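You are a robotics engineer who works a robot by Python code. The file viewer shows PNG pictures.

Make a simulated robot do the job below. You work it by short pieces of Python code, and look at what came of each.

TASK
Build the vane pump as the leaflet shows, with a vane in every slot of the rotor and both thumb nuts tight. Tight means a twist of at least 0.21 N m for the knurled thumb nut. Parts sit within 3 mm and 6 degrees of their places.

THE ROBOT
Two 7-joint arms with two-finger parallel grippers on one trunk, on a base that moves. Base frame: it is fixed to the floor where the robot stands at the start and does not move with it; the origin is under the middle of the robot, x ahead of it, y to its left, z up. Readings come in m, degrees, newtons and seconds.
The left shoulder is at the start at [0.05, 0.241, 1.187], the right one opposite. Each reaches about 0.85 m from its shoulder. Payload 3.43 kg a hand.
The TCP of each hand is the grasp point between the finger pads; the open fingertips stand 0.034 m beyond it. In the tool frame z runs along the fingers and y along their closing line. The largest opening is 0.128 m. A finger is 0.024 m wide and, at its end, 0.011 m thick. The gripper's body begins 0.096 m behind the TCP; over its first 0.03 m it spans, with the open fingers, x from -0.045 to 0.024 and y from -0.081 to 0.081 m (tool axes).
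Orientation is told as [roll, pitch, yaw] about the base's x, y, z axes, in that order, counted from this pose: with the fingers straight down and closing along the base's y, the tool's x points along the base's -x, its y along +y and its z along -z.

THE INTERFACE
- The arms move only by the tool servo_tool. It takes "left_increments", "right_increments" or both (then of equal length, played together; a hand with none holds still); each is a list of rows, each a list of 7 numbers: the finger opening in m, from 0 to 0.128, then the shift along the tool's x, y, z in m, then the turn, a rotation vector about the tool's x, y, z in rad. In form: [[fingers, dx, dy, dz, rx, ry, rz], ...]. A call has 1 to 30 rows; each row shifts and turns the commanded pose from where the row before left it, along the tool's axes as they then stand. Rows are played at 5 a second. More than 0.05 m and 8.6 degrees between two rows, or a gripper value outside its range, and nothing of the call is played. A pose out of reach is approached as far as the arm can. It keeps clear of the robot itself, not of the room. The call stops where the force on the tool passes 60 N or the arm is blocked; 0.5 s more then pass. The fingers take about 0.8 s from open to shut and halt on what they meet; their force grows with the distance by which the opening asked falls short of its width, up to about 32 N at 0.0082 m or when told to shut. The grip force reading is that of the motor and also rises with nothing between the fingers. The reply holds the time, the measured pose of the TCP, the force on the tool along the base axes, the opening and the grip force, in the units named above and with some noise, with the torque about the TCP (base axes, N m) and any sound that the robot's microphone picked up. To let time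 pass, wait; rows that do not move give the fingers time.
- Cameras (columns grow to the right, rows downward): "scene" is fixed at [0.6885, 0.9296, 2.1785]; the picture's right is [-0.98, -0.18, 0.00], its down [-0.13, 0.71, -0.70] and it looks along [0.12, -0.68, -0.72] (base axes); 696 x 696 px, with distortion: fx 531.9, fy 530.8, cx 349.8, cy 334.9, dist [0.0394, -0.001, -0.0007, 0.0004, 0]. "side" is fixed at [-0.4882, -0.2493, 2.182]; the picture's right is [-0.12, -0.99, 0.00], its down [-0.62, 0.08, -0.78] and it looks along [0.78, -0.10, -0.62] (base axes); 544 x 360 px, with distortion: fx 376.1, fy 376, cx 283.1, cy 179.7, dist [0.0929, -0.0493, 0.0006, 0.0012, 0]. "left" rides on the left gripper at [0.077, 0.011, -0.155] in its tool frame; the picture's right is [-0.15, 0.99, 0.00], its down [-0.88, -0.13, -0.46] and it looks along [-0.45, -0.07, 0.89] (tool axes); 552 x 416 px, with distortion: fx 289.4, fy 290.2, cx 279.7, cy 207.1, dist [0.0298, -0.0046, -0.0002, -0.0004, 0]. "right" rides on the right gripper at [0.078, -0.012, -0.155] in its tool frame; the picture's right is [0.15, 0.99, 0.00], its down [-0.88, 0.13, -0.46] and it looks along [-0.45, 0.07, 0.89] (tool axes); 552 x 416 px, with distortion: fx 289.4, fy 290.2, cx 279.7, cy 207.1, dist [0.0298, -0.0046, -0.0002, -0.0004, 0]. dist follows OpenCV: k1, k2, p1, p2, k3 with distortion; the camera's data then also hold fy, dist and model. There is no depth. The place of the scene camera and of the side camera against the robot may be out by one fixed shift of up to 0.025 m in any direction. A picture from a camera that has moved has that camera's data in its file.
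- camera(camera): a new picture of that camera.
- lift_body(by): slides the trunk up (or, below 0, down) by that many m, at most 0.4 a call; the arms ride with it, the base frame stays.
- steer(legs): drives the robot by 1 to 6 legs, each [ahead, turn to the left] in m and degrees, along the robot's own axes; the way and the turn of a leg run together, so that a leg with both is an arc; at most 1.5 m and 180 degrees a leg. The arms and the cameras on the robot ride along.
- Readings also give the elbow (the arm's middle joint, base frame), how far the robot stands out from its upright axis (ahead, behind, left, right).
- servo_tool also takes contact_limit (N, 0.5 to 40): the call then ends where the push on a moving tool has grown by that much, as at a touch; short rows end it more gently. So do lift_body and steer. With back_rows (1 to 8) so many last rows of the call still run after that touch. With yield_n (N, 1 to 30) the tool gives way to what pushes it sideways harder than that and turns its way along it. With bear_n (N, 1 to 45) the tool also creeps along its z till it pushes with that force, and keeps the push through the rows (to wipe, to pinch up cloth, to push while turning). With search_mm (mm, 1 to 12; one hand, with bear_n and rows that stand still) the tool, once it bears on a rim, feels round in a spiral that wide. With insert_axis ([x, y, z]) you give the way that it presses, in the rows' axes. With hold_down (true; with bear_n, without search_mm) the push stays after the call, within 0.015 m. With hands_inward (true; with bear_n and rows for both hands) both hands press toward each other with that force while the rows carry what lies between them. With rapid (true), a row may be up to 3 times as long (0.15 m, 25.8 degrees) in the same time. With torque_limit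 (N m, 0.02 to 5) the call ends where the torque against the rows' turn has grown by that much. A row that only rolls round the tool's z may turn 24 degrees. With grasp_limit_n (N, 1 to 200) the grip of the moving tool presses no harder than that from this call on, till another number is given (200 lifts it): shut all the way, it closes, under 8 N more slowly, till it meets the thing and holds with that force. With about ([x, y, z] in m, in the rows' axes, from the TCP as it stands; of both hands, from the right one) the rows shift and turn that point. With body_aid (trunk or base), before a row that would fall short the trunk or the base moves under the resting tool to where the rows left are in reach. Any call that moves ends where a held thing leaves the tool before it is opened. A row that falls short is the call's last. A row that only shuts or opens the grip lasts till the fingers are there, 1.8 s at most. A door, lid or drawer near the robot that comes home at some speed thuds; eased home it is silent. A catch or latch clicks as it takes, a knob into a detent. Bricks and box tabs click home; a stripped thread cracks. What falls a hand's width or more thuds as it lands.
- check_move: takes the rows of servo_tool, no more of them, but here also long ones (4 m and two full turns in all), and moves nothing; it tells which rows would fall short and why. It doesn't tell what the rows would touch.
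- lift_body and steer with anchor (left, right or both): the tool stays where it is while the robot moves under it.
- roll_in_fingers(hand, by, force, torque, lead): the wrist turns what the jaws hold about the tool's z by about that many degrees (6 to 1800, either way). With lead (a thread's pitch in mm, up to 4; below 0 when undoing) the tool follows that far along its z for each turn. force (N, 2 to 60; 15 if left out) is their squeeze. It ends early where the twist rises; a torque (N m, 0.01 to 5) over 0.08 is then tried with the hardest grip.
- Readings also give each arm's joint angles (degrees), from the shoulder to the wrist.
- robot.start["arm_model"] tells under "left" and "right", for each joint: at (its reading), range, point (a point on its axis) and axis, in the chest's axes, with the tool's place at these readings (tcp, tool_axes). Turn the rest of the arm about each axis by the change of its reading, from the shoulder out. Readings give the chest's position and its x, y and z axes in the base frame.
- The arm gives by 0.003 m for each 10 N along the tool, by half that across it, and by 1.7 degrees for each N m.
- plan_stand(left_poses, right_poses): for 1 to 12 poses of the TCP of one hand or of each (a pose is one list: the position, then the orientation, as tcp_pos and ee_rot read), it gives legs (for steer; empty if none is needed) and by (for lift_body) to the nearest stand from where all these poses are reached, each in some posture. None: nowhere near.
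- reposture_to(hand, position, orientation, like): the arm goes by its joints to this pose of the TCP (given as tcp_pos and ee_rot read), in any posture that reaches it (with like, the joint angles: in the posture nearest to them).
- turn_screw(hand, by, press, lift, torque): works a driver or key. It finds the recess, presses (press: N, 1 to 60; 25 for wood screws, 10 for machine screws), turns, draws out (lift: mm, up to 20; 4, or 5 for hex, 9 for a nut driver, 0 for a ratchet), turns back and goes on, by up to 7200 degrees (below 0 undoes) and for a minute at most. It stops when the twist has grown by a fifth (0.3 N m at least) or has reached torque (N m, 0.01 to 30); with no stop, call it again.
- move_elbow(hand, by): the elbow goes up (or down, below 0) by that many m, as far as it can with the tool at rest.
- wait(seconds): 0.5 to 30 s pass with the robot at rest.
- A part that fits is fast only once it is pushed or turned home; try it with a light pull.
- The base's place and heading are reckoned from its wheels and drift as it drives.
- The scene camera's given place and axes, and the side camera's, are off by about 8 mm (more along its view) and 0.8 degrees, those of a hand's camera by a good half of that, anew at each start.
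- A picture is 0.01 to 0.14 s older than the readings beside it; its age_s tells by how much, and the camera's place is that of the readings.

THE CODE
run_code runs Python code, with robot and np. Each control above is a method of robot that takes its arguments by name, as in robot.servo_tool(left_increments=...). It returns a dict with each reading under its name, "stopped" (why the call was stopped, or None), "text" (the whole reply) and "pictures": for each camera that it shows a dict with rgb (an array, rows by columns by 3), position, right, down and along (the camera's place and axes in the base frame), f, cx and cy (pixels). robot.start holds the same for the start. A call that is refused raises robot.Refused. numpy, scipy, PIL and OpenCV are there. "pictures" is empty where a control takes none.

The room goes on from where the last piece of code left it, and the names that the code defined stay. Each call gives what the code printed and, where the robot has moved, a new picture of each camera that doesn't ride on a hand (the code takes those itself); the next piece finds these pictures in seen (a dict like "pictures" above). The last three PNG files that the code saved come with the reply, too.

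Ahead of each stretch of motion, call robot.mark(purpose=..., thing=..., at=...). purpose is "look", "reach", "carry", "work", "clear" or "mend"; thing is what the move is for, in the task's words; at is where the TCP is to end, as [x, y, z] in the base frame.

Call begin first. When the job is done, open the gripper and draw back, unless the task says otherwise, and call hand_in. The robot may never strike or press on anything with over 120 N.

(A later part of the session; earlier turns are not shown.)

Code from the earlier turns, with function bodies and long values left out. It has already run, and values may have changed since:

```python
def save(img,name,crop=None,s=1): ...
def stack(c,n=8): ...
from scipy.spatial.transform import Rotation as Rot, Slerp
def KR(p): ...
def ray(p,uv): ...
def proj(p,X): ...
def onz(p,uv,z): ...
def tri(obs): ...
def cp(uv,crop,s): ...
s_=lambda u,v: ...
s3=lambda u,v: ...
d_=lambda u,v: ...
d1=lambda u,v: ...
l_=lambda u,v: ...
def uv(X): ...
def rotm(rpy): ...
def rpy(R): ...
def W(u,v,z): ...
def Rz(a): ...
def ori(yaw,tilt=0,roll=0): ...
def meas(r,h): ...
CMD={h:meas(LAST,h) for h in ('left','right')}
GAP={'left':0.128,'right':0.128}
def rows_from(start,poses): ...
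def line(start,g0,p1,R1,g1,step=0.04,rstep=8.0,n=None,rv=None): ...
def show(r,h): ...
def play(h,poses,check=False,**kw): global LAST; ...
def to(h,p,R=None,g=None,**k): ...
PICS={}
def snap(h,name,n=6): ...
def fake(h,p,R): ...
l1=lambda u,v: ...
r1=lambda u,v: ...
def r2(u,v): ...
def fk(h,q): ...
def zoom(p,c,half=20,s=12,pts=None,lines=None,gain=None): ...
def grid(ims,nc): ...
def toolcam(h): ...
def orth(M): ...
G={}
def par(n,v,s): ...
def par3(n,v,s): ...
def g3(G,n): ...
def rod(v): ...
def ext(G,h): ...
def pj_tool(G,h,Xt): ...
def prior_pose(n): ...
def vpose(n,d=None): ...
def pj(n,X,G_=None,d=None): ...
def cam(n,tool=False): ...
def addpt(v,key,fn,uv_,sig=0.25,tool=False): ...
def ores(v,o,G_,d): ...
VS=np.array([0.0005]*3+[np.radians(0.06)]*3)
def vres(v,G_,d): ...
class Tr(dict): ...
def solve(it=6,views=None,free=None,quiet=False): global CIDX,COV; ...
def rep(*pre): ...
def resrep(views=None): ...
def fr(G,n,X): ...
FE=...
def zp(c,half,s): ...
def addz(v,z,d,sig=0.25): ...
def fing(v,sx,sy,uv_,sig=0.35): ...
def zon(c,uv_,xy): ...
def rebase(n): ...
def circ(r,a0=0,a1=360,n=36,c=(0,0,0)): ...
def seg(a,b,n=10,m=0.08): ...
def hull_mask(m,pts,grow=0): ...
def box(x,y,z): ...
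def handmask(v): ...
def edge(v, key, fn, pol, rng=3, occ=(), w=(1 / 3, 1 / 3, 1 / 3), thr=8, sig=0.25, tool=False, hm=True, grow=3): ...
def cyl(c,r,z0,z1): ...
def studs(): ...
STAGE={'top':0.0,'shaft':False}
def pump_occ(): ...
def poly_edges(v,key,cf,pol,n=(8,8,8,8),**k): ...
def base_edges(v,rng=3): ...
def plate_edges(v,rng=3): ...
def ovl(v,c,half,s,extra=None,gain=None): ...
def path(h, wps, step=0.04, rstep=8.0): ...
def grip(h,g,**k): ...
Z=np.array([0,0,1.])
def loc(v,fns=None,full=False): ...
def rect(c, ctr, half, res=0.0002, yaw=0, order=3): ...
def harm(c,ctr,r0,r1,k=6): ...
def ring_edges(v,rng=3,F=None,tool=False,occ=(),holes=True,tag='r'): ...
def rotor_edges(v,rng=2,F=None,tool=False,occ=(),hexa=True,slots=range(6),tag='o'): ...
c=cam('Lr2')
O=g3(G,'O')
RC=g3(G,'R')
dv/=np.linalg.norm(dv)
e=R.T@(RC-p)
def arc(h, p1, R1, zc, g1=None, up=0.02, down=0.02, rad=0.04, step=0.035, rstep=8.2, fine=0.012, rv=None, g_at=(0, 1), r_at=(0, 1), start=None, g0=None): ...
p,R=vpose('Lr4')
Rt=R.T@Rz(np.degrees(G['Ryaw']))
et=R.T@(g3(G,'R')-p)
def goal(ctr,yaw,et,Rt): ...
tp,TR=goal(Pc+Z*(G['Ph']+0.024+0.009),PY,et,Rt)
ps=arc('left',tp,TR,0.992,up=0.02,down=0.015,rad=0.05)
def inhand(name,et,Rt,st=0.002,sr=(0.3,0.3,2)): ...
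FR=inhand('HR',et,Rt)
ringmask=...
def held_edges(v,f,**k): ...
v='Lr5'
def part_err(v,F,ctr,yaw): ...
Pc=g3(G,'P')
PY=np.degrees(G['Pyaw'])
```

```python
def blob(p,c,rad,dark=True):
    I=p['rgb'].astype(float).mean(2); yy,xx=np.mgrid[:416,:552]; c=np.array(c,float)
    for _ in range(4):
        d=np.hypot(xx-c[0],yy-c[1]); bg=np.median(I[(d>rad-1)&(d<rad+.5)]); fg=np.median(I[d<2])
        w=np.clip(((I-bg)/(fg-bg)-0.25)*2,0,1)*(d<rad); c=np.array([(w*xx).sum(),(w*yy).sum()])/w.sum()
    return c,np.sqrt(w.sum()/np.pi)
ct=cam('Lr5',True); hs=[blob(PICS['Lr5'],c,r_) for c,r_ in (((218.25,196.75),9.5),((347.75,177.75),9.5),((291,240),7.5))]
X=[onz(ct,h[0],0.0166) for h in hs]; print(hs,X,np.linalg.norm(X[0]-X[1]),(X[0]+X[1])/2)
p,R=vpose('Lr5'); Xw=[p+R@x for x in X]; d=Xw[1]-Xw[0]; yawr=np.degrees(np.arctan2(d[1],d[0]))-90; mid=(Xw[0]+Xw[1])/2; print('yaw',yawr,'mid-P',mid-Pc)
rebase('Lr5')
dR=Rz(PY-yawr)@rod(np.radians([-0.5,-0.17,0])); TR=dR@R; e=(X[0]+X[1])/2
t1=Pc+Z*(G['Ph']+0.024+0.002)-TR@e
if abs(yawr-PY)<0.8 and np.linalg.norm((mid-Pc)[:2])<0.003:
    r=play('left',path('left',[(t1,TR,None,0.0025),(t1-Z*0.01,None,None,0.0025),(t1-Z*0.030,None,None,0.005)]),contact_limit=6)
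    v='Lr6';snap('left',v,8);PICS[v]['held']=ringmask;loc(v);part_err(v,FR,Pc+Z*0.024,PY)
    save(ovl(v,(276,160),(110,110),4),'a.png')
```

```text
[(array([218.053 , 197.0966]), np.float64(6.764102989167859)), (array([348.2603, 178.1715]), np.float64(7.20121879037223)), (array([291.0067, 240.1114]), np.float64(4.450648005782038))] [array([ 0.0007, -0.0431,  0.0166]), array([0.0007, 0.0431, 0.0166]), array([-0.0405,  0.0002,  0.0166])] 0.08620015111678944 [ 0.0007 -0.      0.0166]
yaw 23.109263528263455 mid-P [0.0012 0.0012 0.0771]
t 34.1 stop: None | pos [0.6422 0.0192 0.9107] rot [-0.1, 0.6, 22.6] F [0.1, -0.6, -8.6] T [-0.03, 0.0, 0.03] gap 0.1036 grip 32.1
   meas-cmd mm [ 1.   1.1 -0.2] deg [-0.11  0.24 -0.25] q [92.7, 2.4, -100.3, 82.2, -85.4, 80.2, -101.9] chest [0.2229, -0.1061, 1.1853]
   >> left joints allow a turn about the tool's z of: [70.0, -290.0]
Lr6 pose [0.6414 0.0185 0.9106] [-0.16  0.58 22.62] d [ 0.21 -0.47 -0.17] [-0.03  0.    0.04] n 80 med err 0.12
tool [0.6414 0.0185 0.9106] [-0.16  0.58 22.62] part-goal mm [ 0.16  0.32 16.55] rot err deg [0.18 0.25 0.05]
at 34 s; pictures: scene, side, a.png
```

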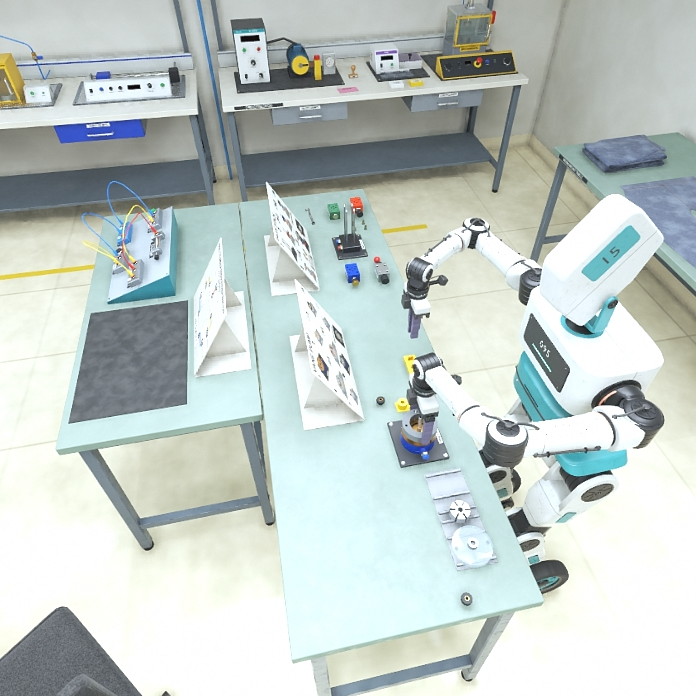

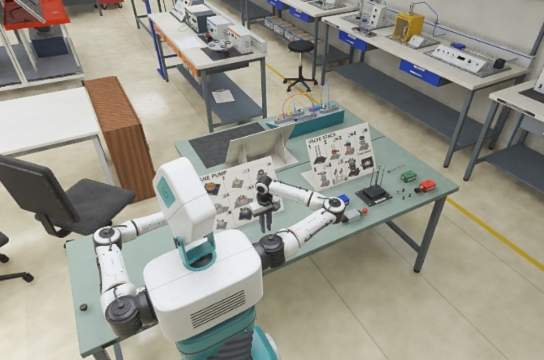

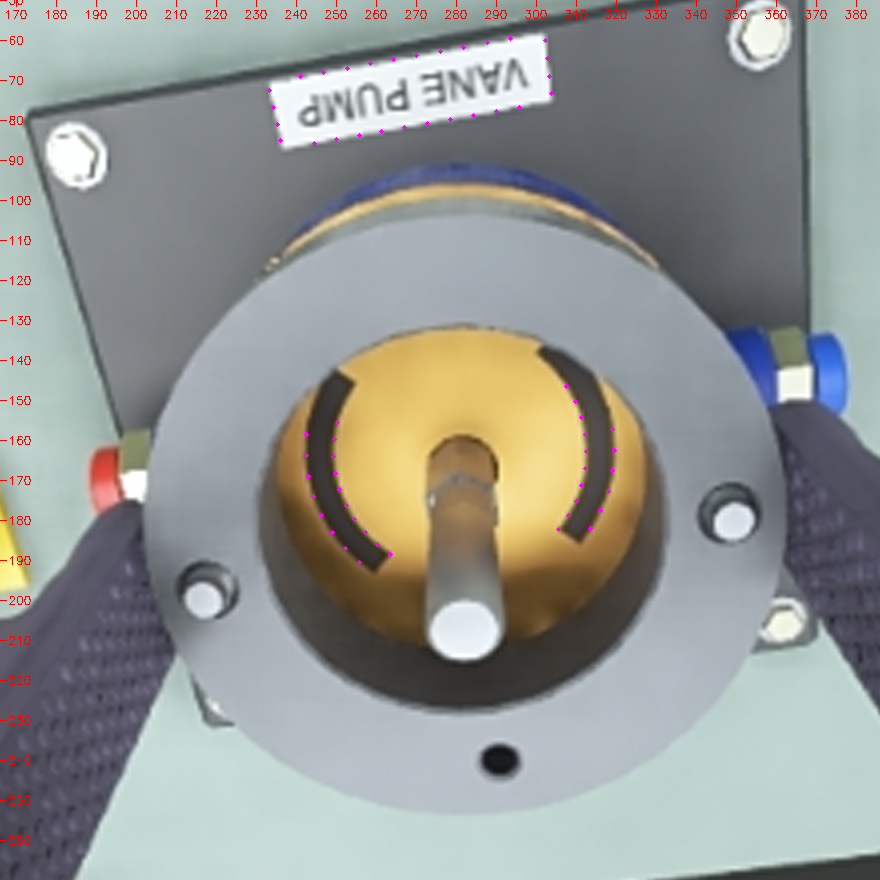

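```python
rebase('Lr6'); p0=CMD['left'][0]
r=play('left',path('left',[(p0+[-0.0001,-0.0002,-0.012],None,None,0.003),(p0+[-0.0001,-0.0002,-0.022],None,None,0.002)]),contact_limit=9)
v='Lr7';snap('left',v,10);PICS[v]['held']=ringmask;loc(v);part_err(v,FR,Pc+Z*0.024,PY)
save(grid([ovl(v,(281,170),(85,100),4),zoom(PICS[v],(282,185),(20,25),16)],2),'a.png')
```

```text
t 36.9 stop: stopped in row 10 (left hand): the force on the tool changed by as much as was asked; the commanded pose now lies on the row's line, as far along as the tool got | pos [0.6409 0.0177 0.8928] rot [-0.1, 0.5, 22.6] F [-0.2, 1.3, -8.6] T [0.05, -0.04, 0.07] gap 0.1036 grip 31.7
   meas-cmd mm [-0.4 -0.6  4.2] deg [ 0.09 -0.05 -0.02] q [91.1, 2.1, -101.5, 81.7, -86.8, 78.8, -101.8] chest [0.2229, -0.1062, 1.1853]
   >> left joints allow a turn about the tool's z of: [70.0, -270.0]
   >> stopped in row 10 (left hand): the force on the tool changed by as much as was asked; the commanded pose now lies on the row's line, as far along as the tool got
Lr7 pose [0.641  0.0182 0.8935] [-0.11  0.46 22.64] d [ 0.32 -0.12  0.15] [-0.01  0.    0.02] n 66 med err 0.09
tool [0.641  0.0182 0.8935] [-0.11  0.46 22.64] part-goal mm [-0.17  0.06 -0.56] rot err deg [0.27 0.16 0.07]
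at 37 s; pictures: scene, side, a.png
```

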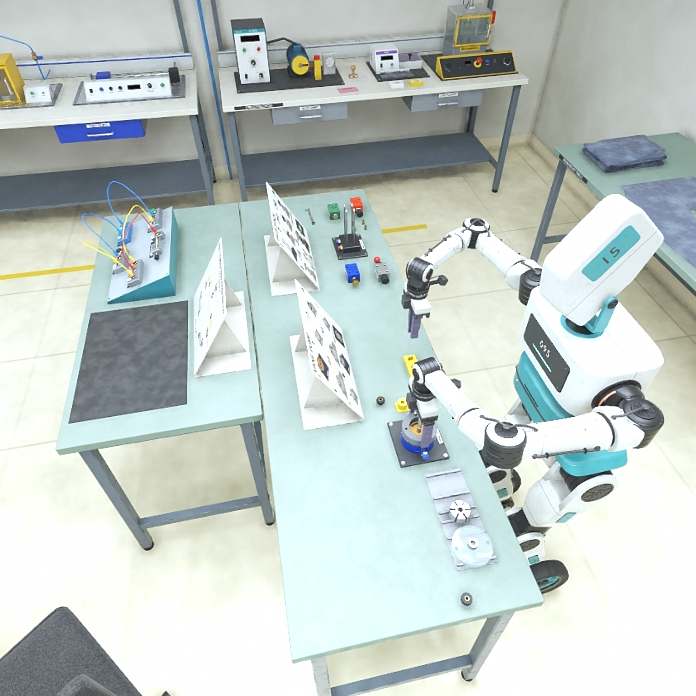

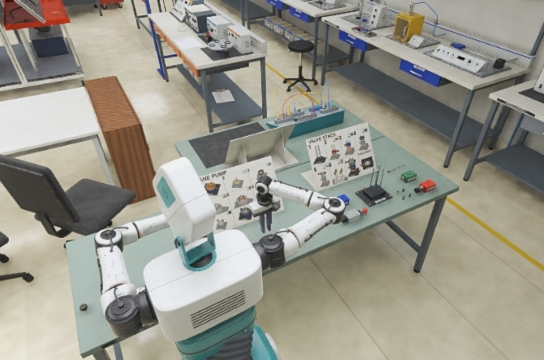

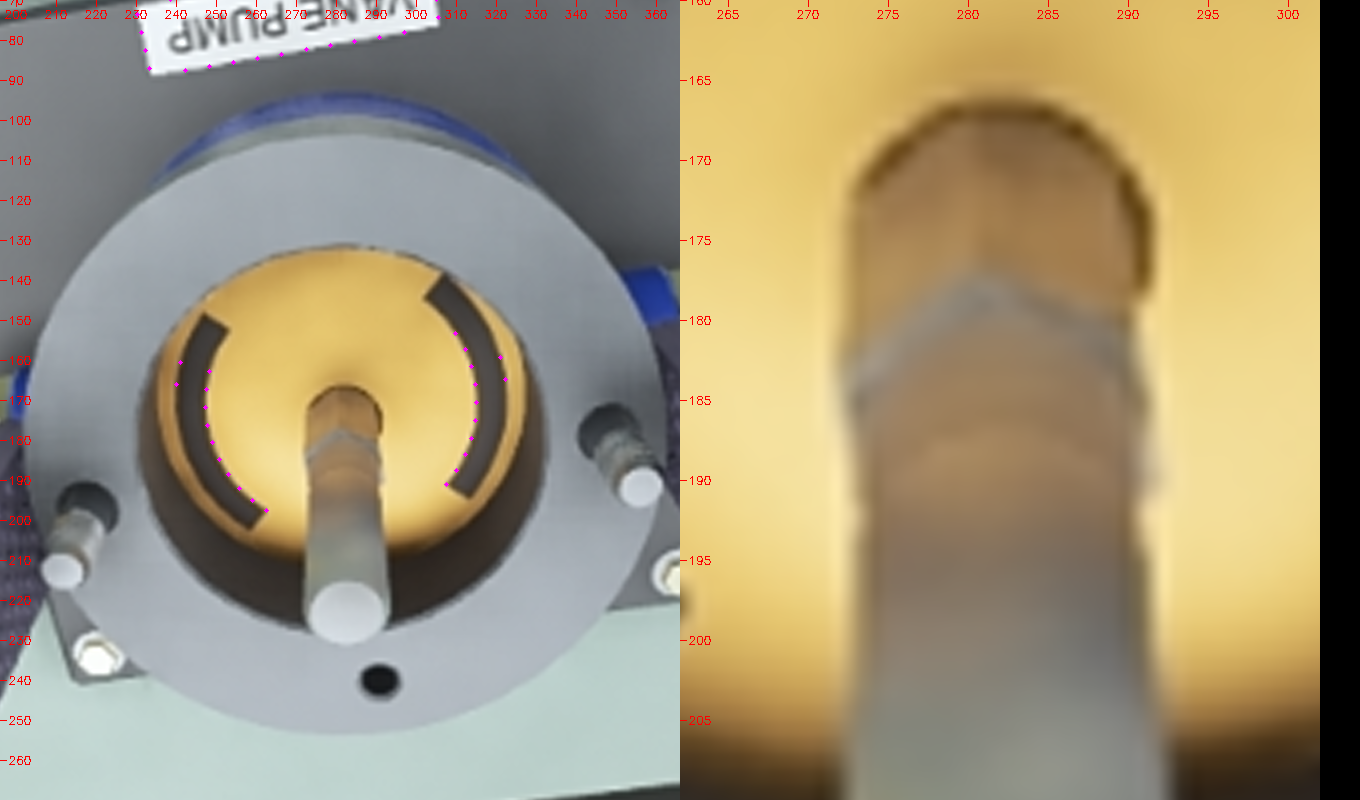

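```python
rebase('Lr7'); O=g3(G,'O'); OY=np.degrees(G['Oyaw'])
robot.mark(purpose='clear',thing='cam ring',at=list(CMD['left'][0]+Z*0.06))
r=play('left',[(0.112,*CMD['left']),(0.122,*CMD['left'])]+line(CMD['left'],0.122,CMD['left'][0]+Z*0.06,CMD['left'][1],0.122,step=0.02))
snap('left','Lo0',10)
robot.mark(purpose='reach',thing='rotor',at=list(O+Z*0.026))
ps=arc('left',O+Z*0.055,ori(OY+90),0.995,g1=0.074,up=0.015,down=0.0,rad=0.06,fine=0.02,g_at=(0.3,0.9))
print([tuple(np.round([np.linalg.norm(q[1][:2]-Pc[:2]),q[1][2]-0.034],3).tolist()) for q in ps])
r=play('left',ps)
snap('left','Lo1',10)
save(np.vstack([zoom(PICS[n],(276,150),(200,130),3,pts=np.vstack([pj(n,f(G)) for f in FE.values()])) for n in ('Lo0','Lo1')]),'a.png')
```

```text
t 38.9 stop: None | pos [0.6411 0.0186 0.9538] rot [-0.2, 0.5, 22.6] F [-0.3, 0.1, 0.4] T [0.02, 0.02, 0.0] gap 0.1214 grip 0.1
   meas-cmd mm [0.1 0.4 0.3] deg [-0.1   0.   -0.04] q [96.4, 2.9, -96.9, 82.8, -82.4, 84.2, -101.9] chest [0.2222, -0.1065, 1.1852]
   >> left joints allow a turn about the tool's z of: [70.0, -280.0]
[(0.001, 0.934), (0.022, 0.957), (0.057, 0.961), (0.091, 0.961), (0.125, 0.961), (0.16, 0.961), (0.194, 0.961), (0.226, 0.951), (0.246, 0.923), (0.254, 0.89), (0.256, 0.856)]
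t 41.6 stop: None | pos [0.5042 0.2336 0.8895] rot [-0.1, 0.3, 100.0] F [0.2, 0.1, -0.5] T [-0.01, 0.0, 0.0] gap 0.0737 grip 0.0
   meas-cmd mm [-1.4 -1.3 -0.2] deg [-0.28 -0.15  0.09] q [94.2, 48.8, -107.4, 117.0, -94.0, 75.8, -35.3] chest [0.2225, -0.1059, 1.1886]
   >> left joints allow a turn about the tool's z of: [130.0, -200.0]
Traceback (most recent call last):
  File "code31", line 11, in <module>
    save(np.vstack([zoom(PICS[n],(276,150),(200,130),3,pts=np.vstack([pj(n,f(G)) for f in FE.values()])) for n in ('Lo0','Lo1')]),'a.png')
                    ~~~~^^^^^^^^^^^^^^^^^^^^^^^^^^^^^^^^^^^^^^^^^^^^^^^^^^^^^^^^^^^^^^^^^^^^^^^^^^^^^^^^
  File "code14", line 30, in zoom
    cv2.circle(im,(int(round((q[0]-x0)*s)),int(round((q[1]-y0)*s))),2,(255,0,255),-1)
    ~~~~~~~~~~^^^^^^^^^^^^^^^^^^^^^^^^^^^^^^^^^^^^^^^^^^^^^^^^^^^^^^^^^^^^^^^^^^^^^^^
cv2.error: OpenCV(4.12.0) :-1: error: (-5:Bad argument) in function 'circle'
> Overload resolution failed:
>  - Can't parse 'center'. Sequence item with index 1 has a wrong type
>  - Can't parse 'center'. Sequence item with index 1 has a wrong type
at 42 s; pictures: scene, side
```

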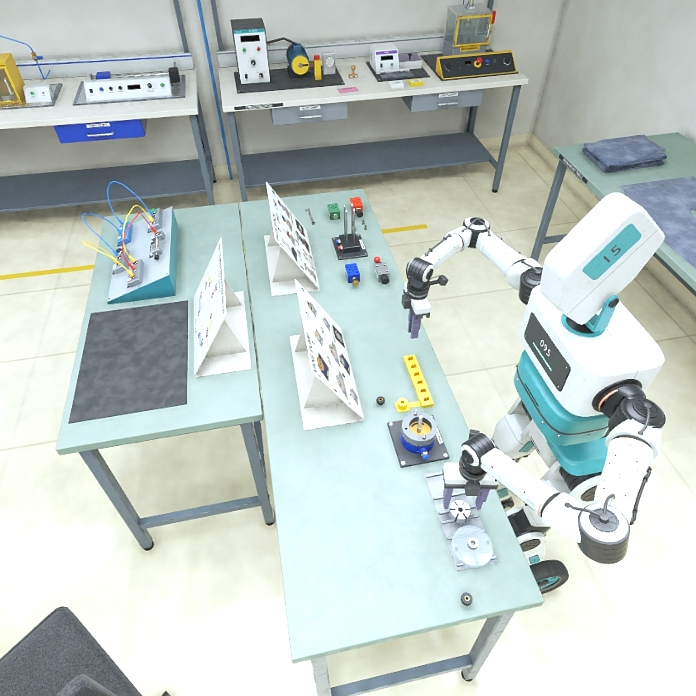

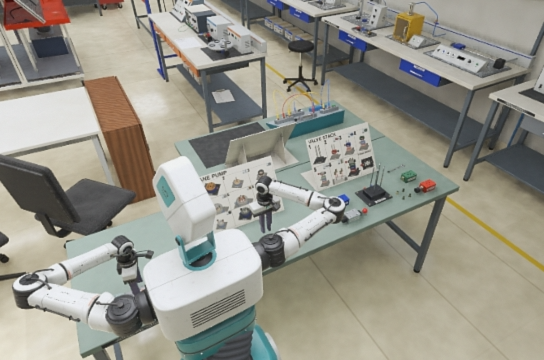

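```python
_zoom=zoom
def zoom(p,c,half=20,s=12,pts=None,lines=None,gain=None):
    if pts is not None: pts=np.clip(np.atleast_2d(pts),-2000,2000)
    return _zoom(p,c,half,s,pts,lines,gain)
par3('Q',Pc+Z*0.024,0.003);par('Qyaw',G['Pyaw'],0.02); STAGE['top']=0.024
par3('T',Pc+Z*0.069,0.003)
def shaft_occ(): return [fr(G,'P',cyl((0,0),0.006,0.02,0.07))]
def ringP(v,rng=3): ring_edges(v,rng,F=lambda G,X:fr(G,'Q',X),occ=[fr(G,'P',cyl((0,s*G['Pd']),0.0045,0.024,G['Ph'])) for s in (-1,1)]+shaft_occ(),holes=False,tag='q')
def shaftP(v,rng=2): edge(v,'eT',lambda G:circ(G['Sr'],n=16,c=g3(G,'T')),-1,rng,w=(0,0,1),thr=12,sig=.3)
loc('Lo0',[base_edges,ringP,shaftP]); loc('Lo1',[rotor_edges])
for v in ('Lr5','Lr6','Lr7','Lr1'): shaftP(v,3)
def cover_edges(v,rng=2,F=None,tool=False,tag='c',occ=()):
    F=F or (lambda G,X:fr(G,'C',X))
    edge(v,tag+'B',lambda G:F(G,circ(G['Cbr'],n=24)),-1,rng,thr=12,tool=tool,occ=occ); edge(v,tag+'H',lambda G:F(G,circ(G['Chr'],n=16)),1,rng,thr=25,tool=tool,occ=occ)
solve(3); rep('Px','Py','Pz','Q','T','O')
save(grid([ovl('Lo0',(276,150),(120,130),3),ovl('Lo1',(276,160),(120,130),3)],2),'a.png')
p,R=vpose('Lo1'); print(R.T@(g3(G,'O')-p))
```

```text
Lo0 pose [0.6402 0.0179 0.9527] [-0.26  0.24 22.6 ] d [ 0.13 -0.42 -2.03] [-0.02 -0.19 -0.06] n 164 med err 0.14
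Lo1 pose [0.5047 0.2324 0.8892] [ -0.08   0.29 100.13] d [ 0.32 -0.62 -0.45] [ 0.   -0.    0.06] n 120 med err 0.18
cost 1194.9 n 2945
Px=640.37±0.27  Py=17.90±0.25  Pz=853.49±0.69  Pyaw=22.85±0.05  Pzb=-43.67±0.14  Ox=505.54±0.33  Oy=235.15±0.45  Oz=834.66±0.78  Oyaw=9.87±0.09  OR=26.81±0.06  Os=2.04±0.02  Oi=12.75±0.07  Oa=6.31±0.04  Qx=640.50±0.28  Qy=17.61±0.26  Qz=876.75±0.74  Qyaw=22.78±0.15  Tx=640.59±0.31  Ty=17.81±0.26  Tz=923.19±0.73
[-0.0026 -0.0013  0.0547]
at 42 s; pictures: a.png
```

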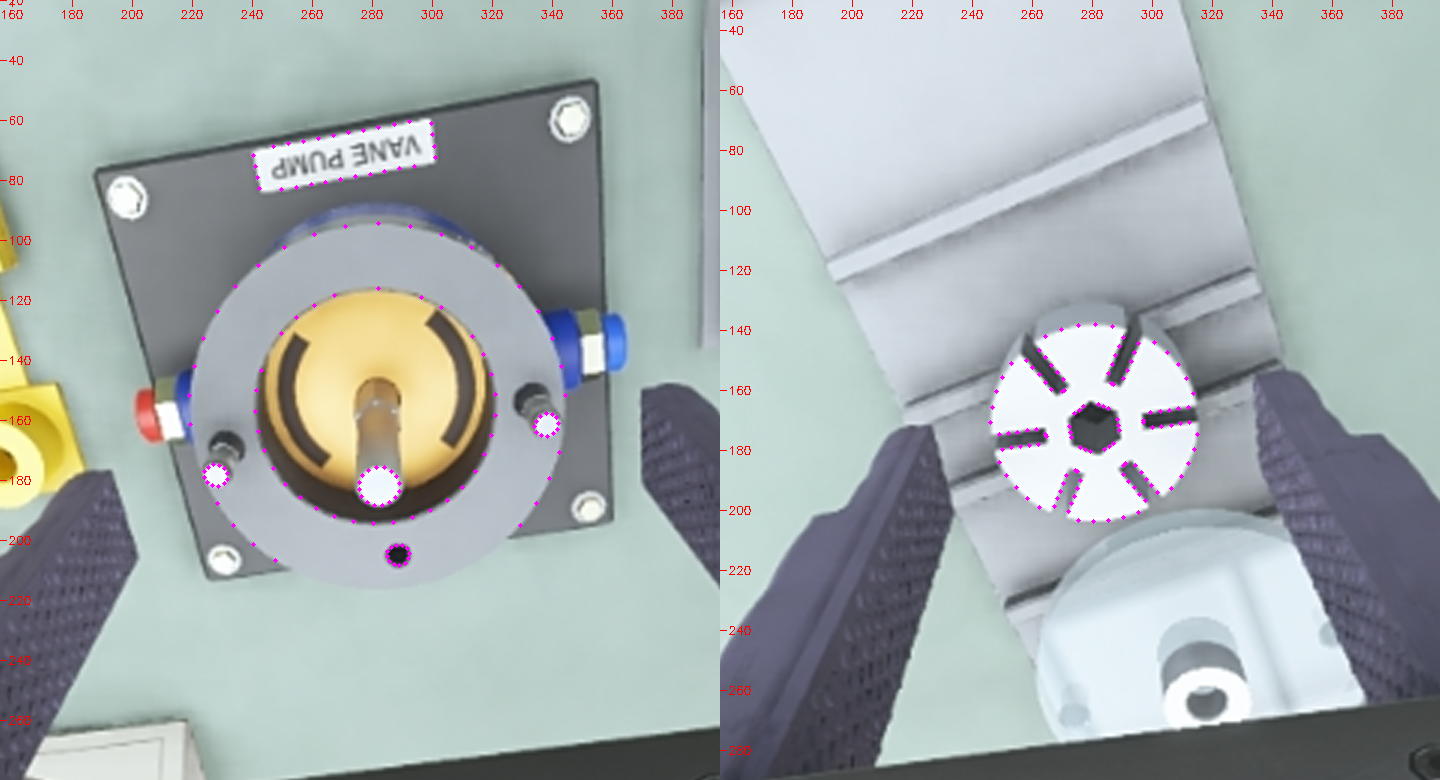

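```python
addz('Lo1',zp((276,160),(120,130),3),dict(C=(1206-720,700,.5),cR=(1073-720,714,.5)))
solve(2,quiet=True); cover_edges('Lo1',3); solve(2,quiet=True)
rebase('Lo1'); O=g3(G,'O'); OY=np.degrees(G['Oyaw']); tp=O+Z*0.026
TR=Rz(OY+90-100.13)@rod(0.5*Rot.from_matrix(ori(100.13)@CMD['left'][1].T).as_rotvec())@CMD['left'][1]
r=play('left',path('left',[(tp+Z*0.014,TR,0.07,0.015),(tp,None,None,0.007)]))
snap('left','Lo2',8); p,R=loc('Lo2',[rotor_edges]); e=R.T@(O-p); print('rotor in tool',e)
if abs(e[1])<0.0012 and abs(e[0])<0.003 and abs(e[2]-0.026)<0.0015:
    r=play('left',[(0.062,*CMD['left']),(0.057,*CMD['left']),(0.04,*CMD['left'])])
    snap('left','Lo3',8); p,R=loc('Lo3',[rotor_edges]); print('rotor in tool',R.T@(O-p))
    save(ovl('Lo3',(282,175),(70,70),6),'a.png')
```

```text
t 42.7 stop: None | pos [0.5061 0.2355 0.8611] rot [-0.1, 0.3, 100.0] F [0.5, -0.6, 0.0] T [-0.01, 0.02, -0.02] gap 0.0694 grip 0.1
   meas-cmd mm [0.6 0.4 0.4] deg [-0.14 -0.08  0.13] q [90.8, 48.2, -108.8, 115.2, -97.4, 73.1, -35.6] chest [0.2226, -0.106, 1.1886]
   >> left joints allow a turn about the tool's z of: [130.0, -210.0]
Lo2 pose [0.506  0.2349 0.8611] [ -0.11   0.29 100.04] d [ 0.72 -0.24  0.06] [ 0.01 -0.01 -0.03] n 120 med err 0.12
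rotor in tool [-0.0004  0.0004  0.0264]
t 43.6 stop: None | pos [0.506  0.2351 0.8611] rot [-0.1, -0.3, 100.0] F [-0.3, -0.4, 0.9] T [0.02, 0.07, -0.02] gap 0.0532 grip 32.1
   meas-cmd mm [ 0.5 -0.   0.4] deg [0.45 0.02 0.13] q [90.8, 47.8, -108.9, 115.3, -97.8, 73.4, -35.0] chest [0.2224, -0.1059, 1.1886]
   >> left joints allow a turn about the tool's z of: [130.0, -210.0]
Lo3 pose [0.5054 0.2346 0.861 ] [ -0.1   -0.28 100.06] d [-0.1  -0.34  0.24] [ 0.02 -0.01  0.02] n 107 med err 0.12
rotor in tool [-0.0003 -0.0002  0.0263]
at 44 s; pictures: scene, side, a.png
```

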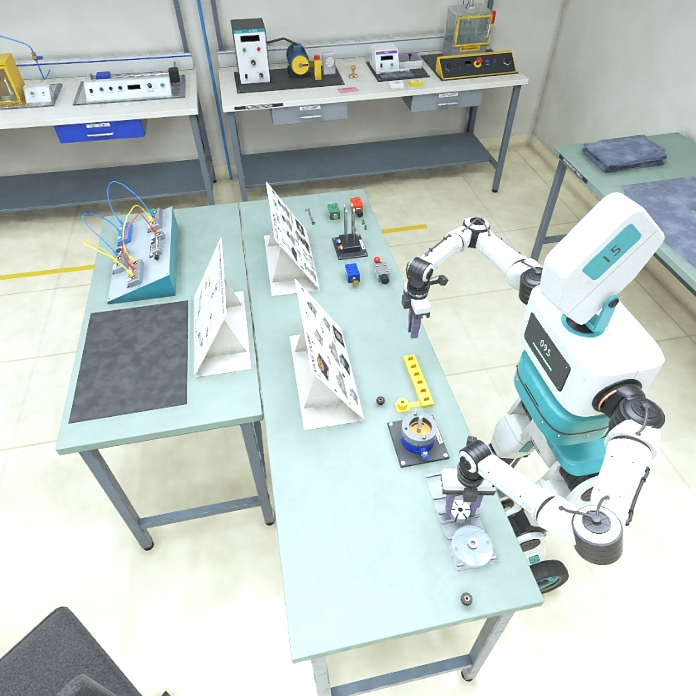

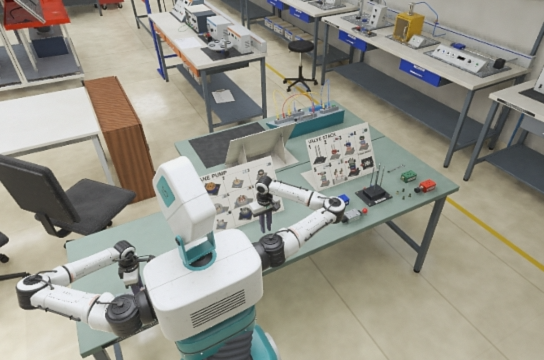

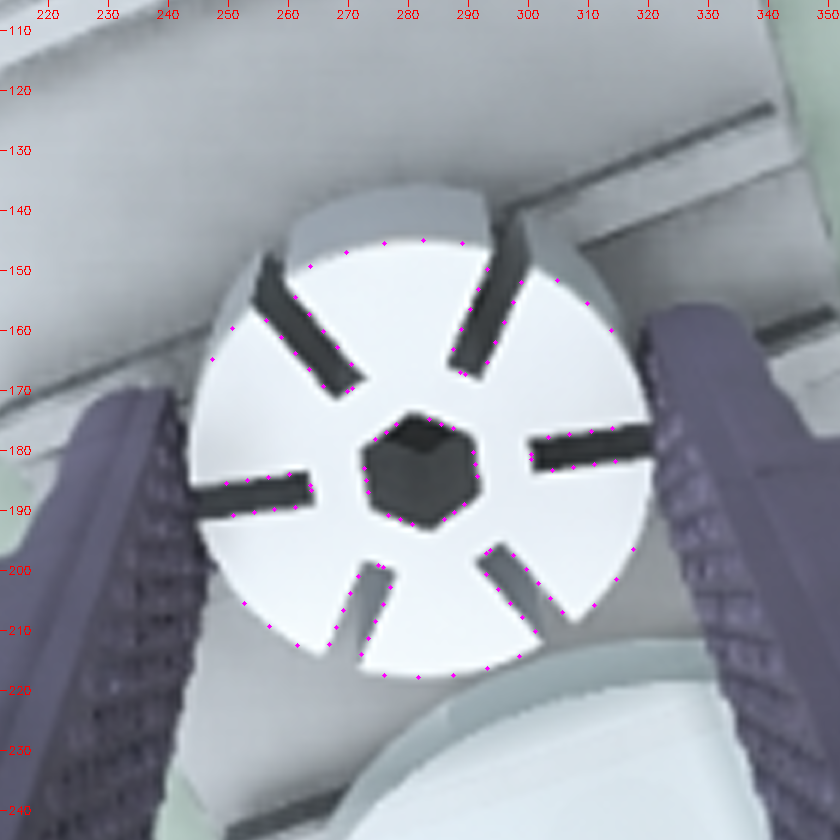

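```python
solve(2,quiet=True)
p,R=vpose('Lo3'); Rt=R.T@Rz(np.degrees(G['Oyaw'])); et=R.T@(g3(G,'O')-p); print(et)
FO=inhand('HO',et,Rt,st=[0.001,0.001,0.001])
Pc=g3(G,'P'); PY=np.degrees(G['Pyaw']); T=g3(G,'T')
tp,TR=goal(T+Z*(0.023+0.009),PY-30,et,Rt)
rebase('Lo3')
robot.mark(purpose='carry',thing='rotor',at=[tp[0],tp[1],0.912])
ps=arc('left',tp,TR,1.003,up=0.02,down=0.008,rad=0.07)
r=play('left',ps)
v='Lo4';snap('left',v,10); rotmask=[FO(G,cyl((0,0),0.0275,0,-0.024))]; PICS[v]['held']=rotmask
loc(v,[base_edges,ringP]); held_edges(v,rotor_edges,F=FO); solve(3,[v],free=FO.free); rep('HO')
part_err(v,FO,T+Z*0.023,PY-30)
save(ovl(v,(276,140),(190,110),4),'a.png')
```

```text
[-0.0003 -0.0002  0.0263]
t 46.8 stop: None | pos [0.6399 0.0175 0.9806] rot [0.0, 0.0, 82.6] F [0.2, 0.2, -2.0] T [0.01, -0.01, -0.02] gap 0.0532 grip 31.8
   meas-cmd mm [-0.4  0.1 -0.9] deg [-0.27  0.13 -0.44] q [100.8, 2.6, -97.5, 82.8, -78.4, 84.6, -42.0] chest [0.2228, -0.1062, 1.1856]
   >> left joints allow a turn about the tool's z of: [130.0, -220.0]
Lo4 pose [0.6401 0.0171 0.9808] [ 0.08 -0.08 82.61] d [0.33 0.03 0.25] [0.02 0.02 0.  ] n 80 med err 0.12
cost 93.5 n 194
HO_tx=-0.57±0.12  HO_ty=-0.15±0.03  HO_tz=26.81±0.31  HO_rx=0.11±0.23  HO_ry=0.21±0.22  HO_rz=0.09±0.08
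tool [0.6401 0.0171 0.9808] [ 0.08 -0.08 82.61] part-goal mm [-0.26 -0.12  7.81] rot err deg [-0.4   0.13 -0.52]
at 47 s; pictures: scene, side, a.png
```

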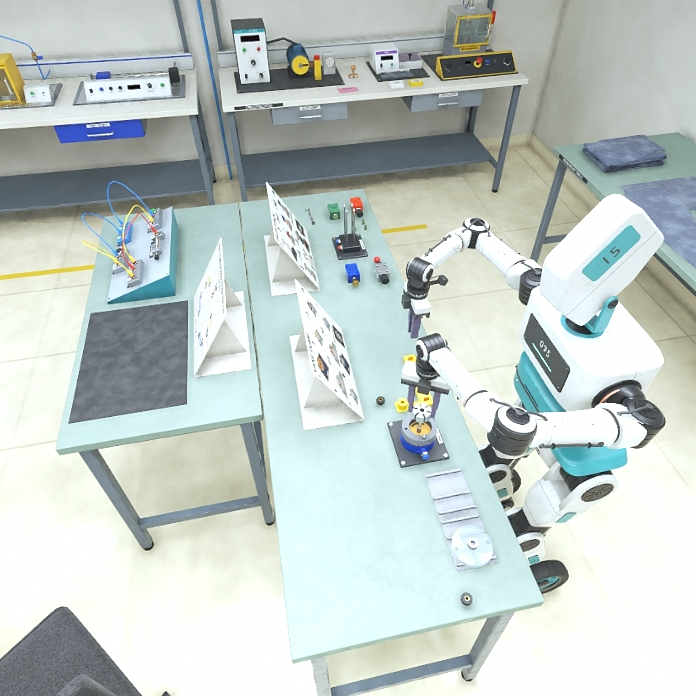

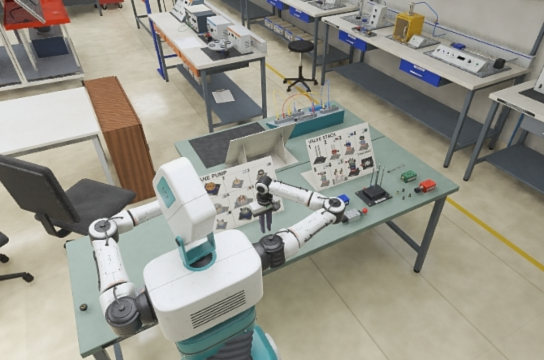

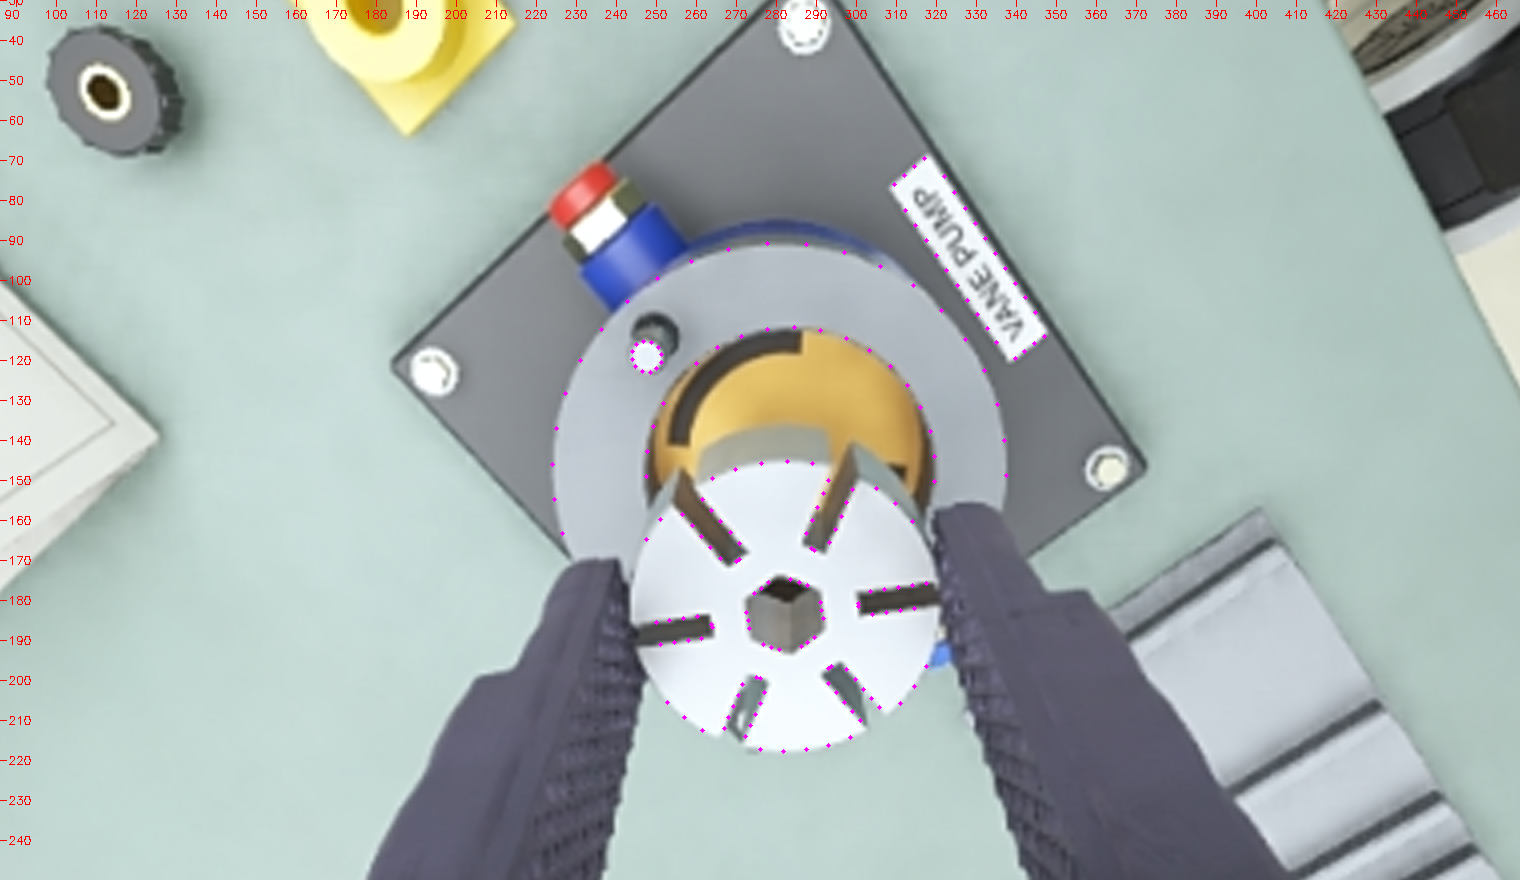

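```python
addz('Lo4',zp((276,140),(190,110),4),dict(N1=(104,92),scFR=(434,372,.4),scNL=(1106,469,.4)))
rebase('Lo4'); p0=CMD['left'][0]; TR=Rz(0.4)@CMD['left'][1]
t1=p0+[0.0002,0.0002,-0.006]
r=play('left',path('left',[(t1,TR,None,0.004),(t1-Z*0.006,None,None,0.003),(t1-Z*0.046,None,None,0.005)]),contact_limit=4)
v='Lo5';snap('left',v,10);PICS[v]['held']=rotmask
loc(v,[base_edges,ringP]); held_edges(v,rotor_edges,F=FO,hexa=False,occ=shaft_occ()); solve(3,[v],free=FO.free); rep('HO')
part_err(v,FO,Pc+Z*0.023,PY-30)
save(ovl(v,(281,165),(80,80),5),'a.png')
```

```text
t 49.7 stop: None | pos [0.6403 0.0207 0.9284] rot [0.1, -0.1, 83.1] F [0.0, -0.4, -3.3] T [-0.04, -0.01, -0.01] gap 0.0532 grip 31.6
   meas-cmd mm [-0.   3.4 -0.4] deg [0.02 0.01 0.09] q [96.2, 2.6, -101.1, 83.3, -82.6, 80.2, -41.0] chest [0.2228, -0.1063, 1.1856]
   >> left joints allow a turn about the tool's z of: [130.0, -230.0]
Lo5 pose [0.6398 0.0202 0.9297] [ 0.15 -0.06 83.19] d [-0.4  -0.42  0.32] [-0.01  0.08 -0.02] n 90 med err 0.09
cost 78.8 n 175
HO_tx=-0.04±0.13  HO_ty=-0.12±0.03  HO_tz=25.66±0.32  HO_rx=-0.13±0.23  HO_ry=0.09±0.23  HO_rz=-0.01±0.08
tool [0.6398 0.0202 0.9297] [ 0.15 -0.06 83.19] part-goal mm [-0.5   2.36 27.52] rot err deg [-0.26  0.42  0.16]
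at 50 s; pictures: scene, side, a.png
```

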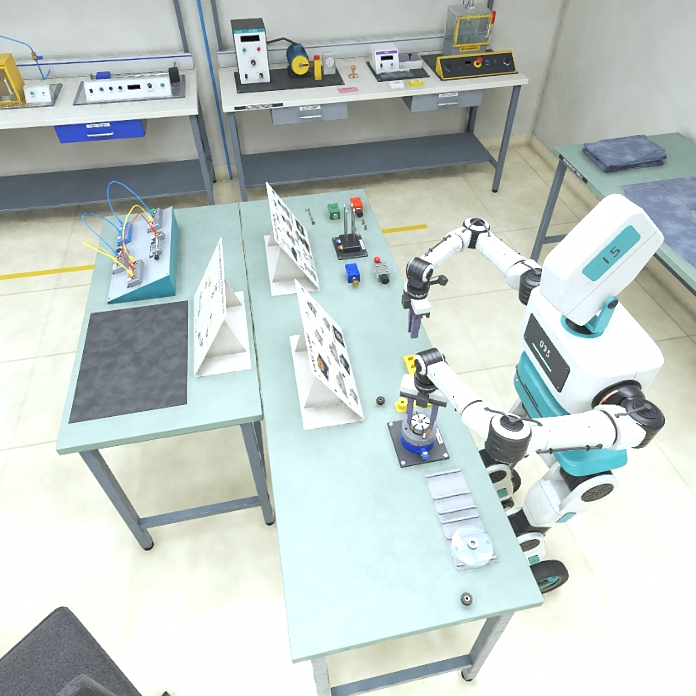

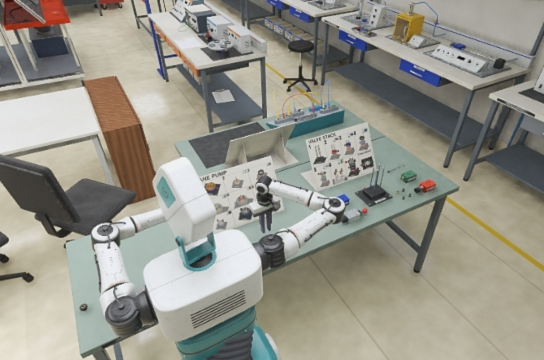

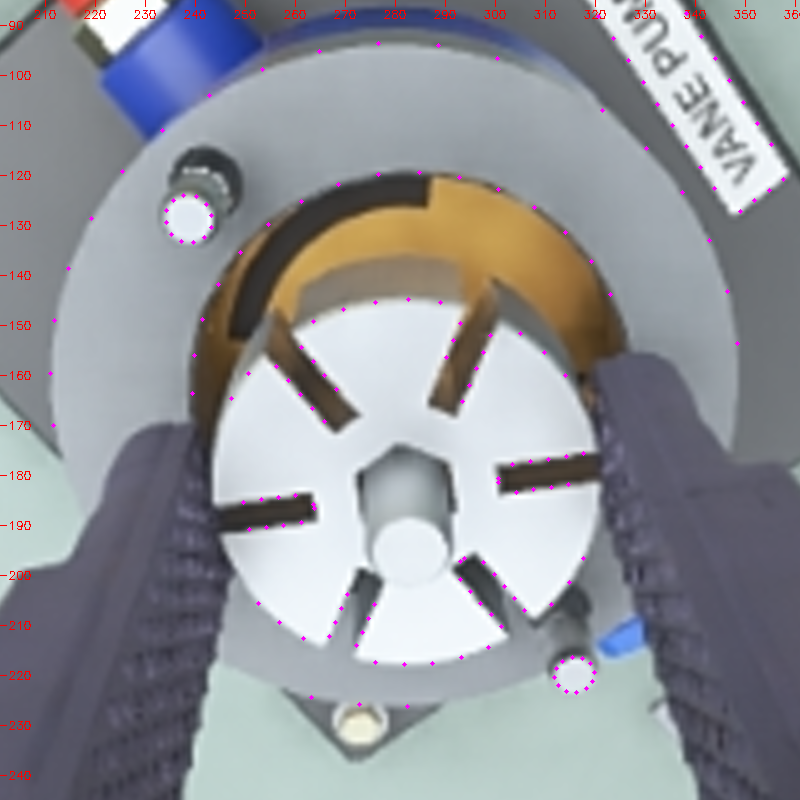

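```python
rebase('Lo5'); p0=CMD['left'][0]
t1=p0+[0.0005,-0.0025,-0.004]; t2=t1.copy(); t2[2]=G['Qz']+0.034+0.0012
r=play('left',path('left',[(t1,None,None,0.0017),(t2,None,None,0.002)]),contact_limit=4)
v='Lo6';snap('left',v,10);PICS[v]['held']=rotmask
loc(v,[base_edges,ringP]); held_edges(v,rotor_edges,F=FO,hexa=False,occ=shaft_occ()); solve(3,[v],free=FO.free); rep('HO')
part_err(v,FO,Pc+Z*0.023,PY-30)
save(ovl(v,(281,175),(80,80),5),'a.png')
```

```text
t 52.1 stop: None | pos [0.6418 0.0182 0.9128] rot [0.0, -0.1, 83.1] F [0.1, 0.5, -2.8] T [0.01, 0.01, -0.02] gap 0.0532 grip 32.2
   meas-cmd mm [1.5 0.5 0.8] deg [ 0.02 -0.15 -0.09] q [94.4, 1.8, -102.3, 82.5, -84.0, 78.8, -40.8] chest [0.2227, -0.1062, 1.1856]
   >> left joints allow a turn about the tool's z of: [130.0, -230.0]
Lo6 pose [0.6406 0.0173 0.9126] [ 0.13 -0.09 83.17] d [-0.65 -0.23  0.21] [-0.04  0.12  0.02] n 86 med err 0.12
cost 70.6 n 164
HO_tx=0.13±0.13  HO_ty=-0.10±0.03  HO_tz=25.22±0.33  HO_rx=-0.20±0.23  HO_ry=-0.00±0.25  HO_rz=-0.03±0.09
tool [0.6406 0.0173 0.9126] [ 0.13 -0.09 83.17] part-goal mm [ 0.28 -0.71 10.94] rot err deg [-0.14  0.45  0.16]
at 52 s; pictures: scene, side, a.png
```

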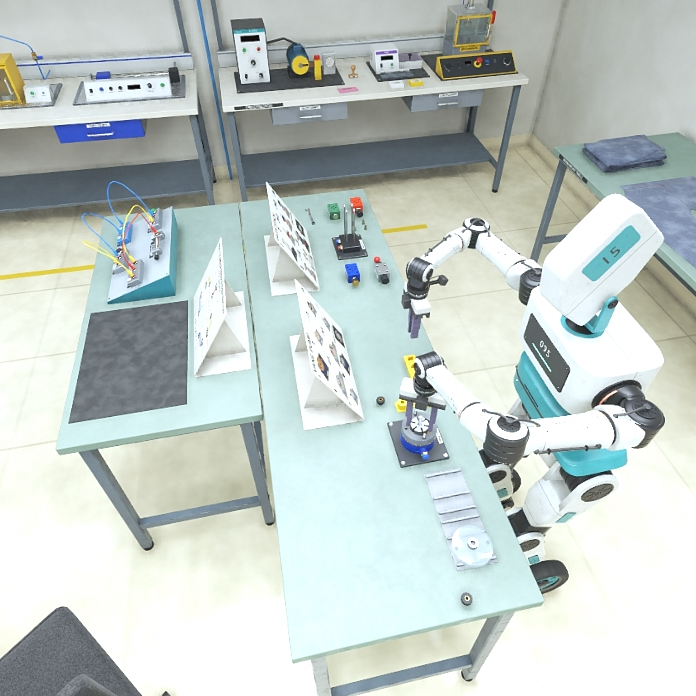

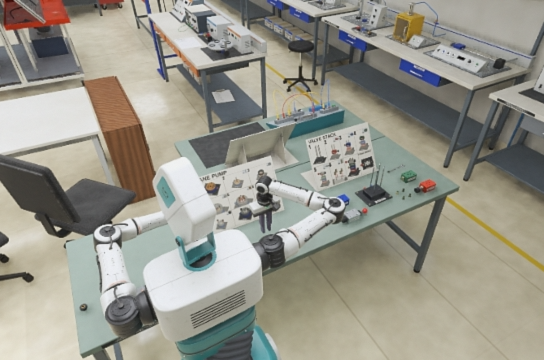

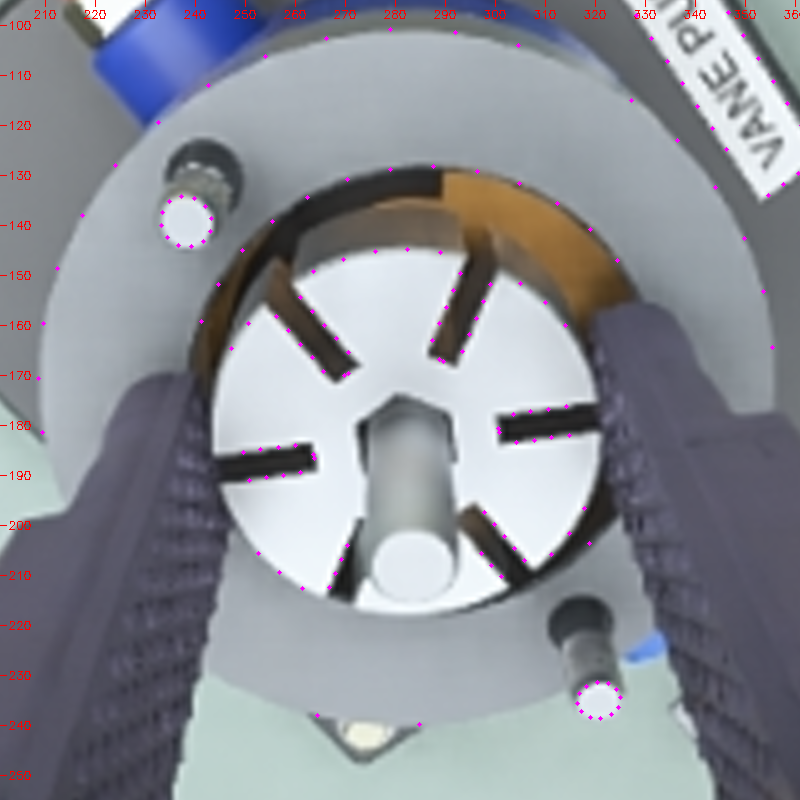

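```python
rebase('Lo6'); p0,R0=CMD['left']; p1=p0+[0,0.0003,-0.001]
robot.mark(purpose='clear',thing='rotor',at=list(p0+Z*0.05))
r=play('left',[(0.04,p1,R0),(0.052,p1,R0),(0.056,p1,R0),(0.062,p1,R0)]+line((p1,R0),0.062,p0+Z*0.05,R0,0.066,step=0.018))
v='Lo7';snap('left',v,10)
loc(v,[base_edges,ringP])
par3('W',Pc+Z*0.023,[0.002,0.002,0.01]);par('Wyaw',np.radians(PY-30),0.1)
def rotorP(v,rng=2,slots=range(6)): rotor_edges(v,min(rng,2),F=lambda G,X:fr(G,'W',X),occ=shaft_occ()+studs(),hexa=False,tag='w',slots=slots)
for i in range(2): rotorP(v); solve(3,[v],free=['Wx','Wy','Wz','Wyaw'],quiet=True)
rep('W'); print(g3(G,'Q'))
save(ovl(v,(281,160),(80,80),5),'a.png')
```

```text
t 54.2 stop: None | pos [0.6406 0.0157 0.9626] rot [0.0, -0.2, 83.2] F [0.3, 0.3, 0.2] T [0.01, -0.02, 0.03] gap 0.0664 grip 0.0
   meas-cmd mm [ 0.  -1.6 -0. ] deg [ 0.1  -0.14  0.03] q [98.9, 2.4, -98.4, 83.0, -80.2, 83.2, -41.0] chest [0.2226, -0.1063, 1.1856]
   >> left joints allow a turn about the tool's z of: [130.0, -220.0]
Lo7 pose [0.6404 0.0157 0.9627] [ 0.01 -0.07 83.2 ] d [ 0.1  -0.29  0.18] [-0.06  0.06 -0.04] n 125 med err 0.14
Wx=640.74±0.06  Wy=17.47±0.13  Wz=876.71±0.43  Wyaw=-6.93±0.10
[0.6405 0.0176 0.8768]
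at 54 s; pictures: scene, side, a.png
```

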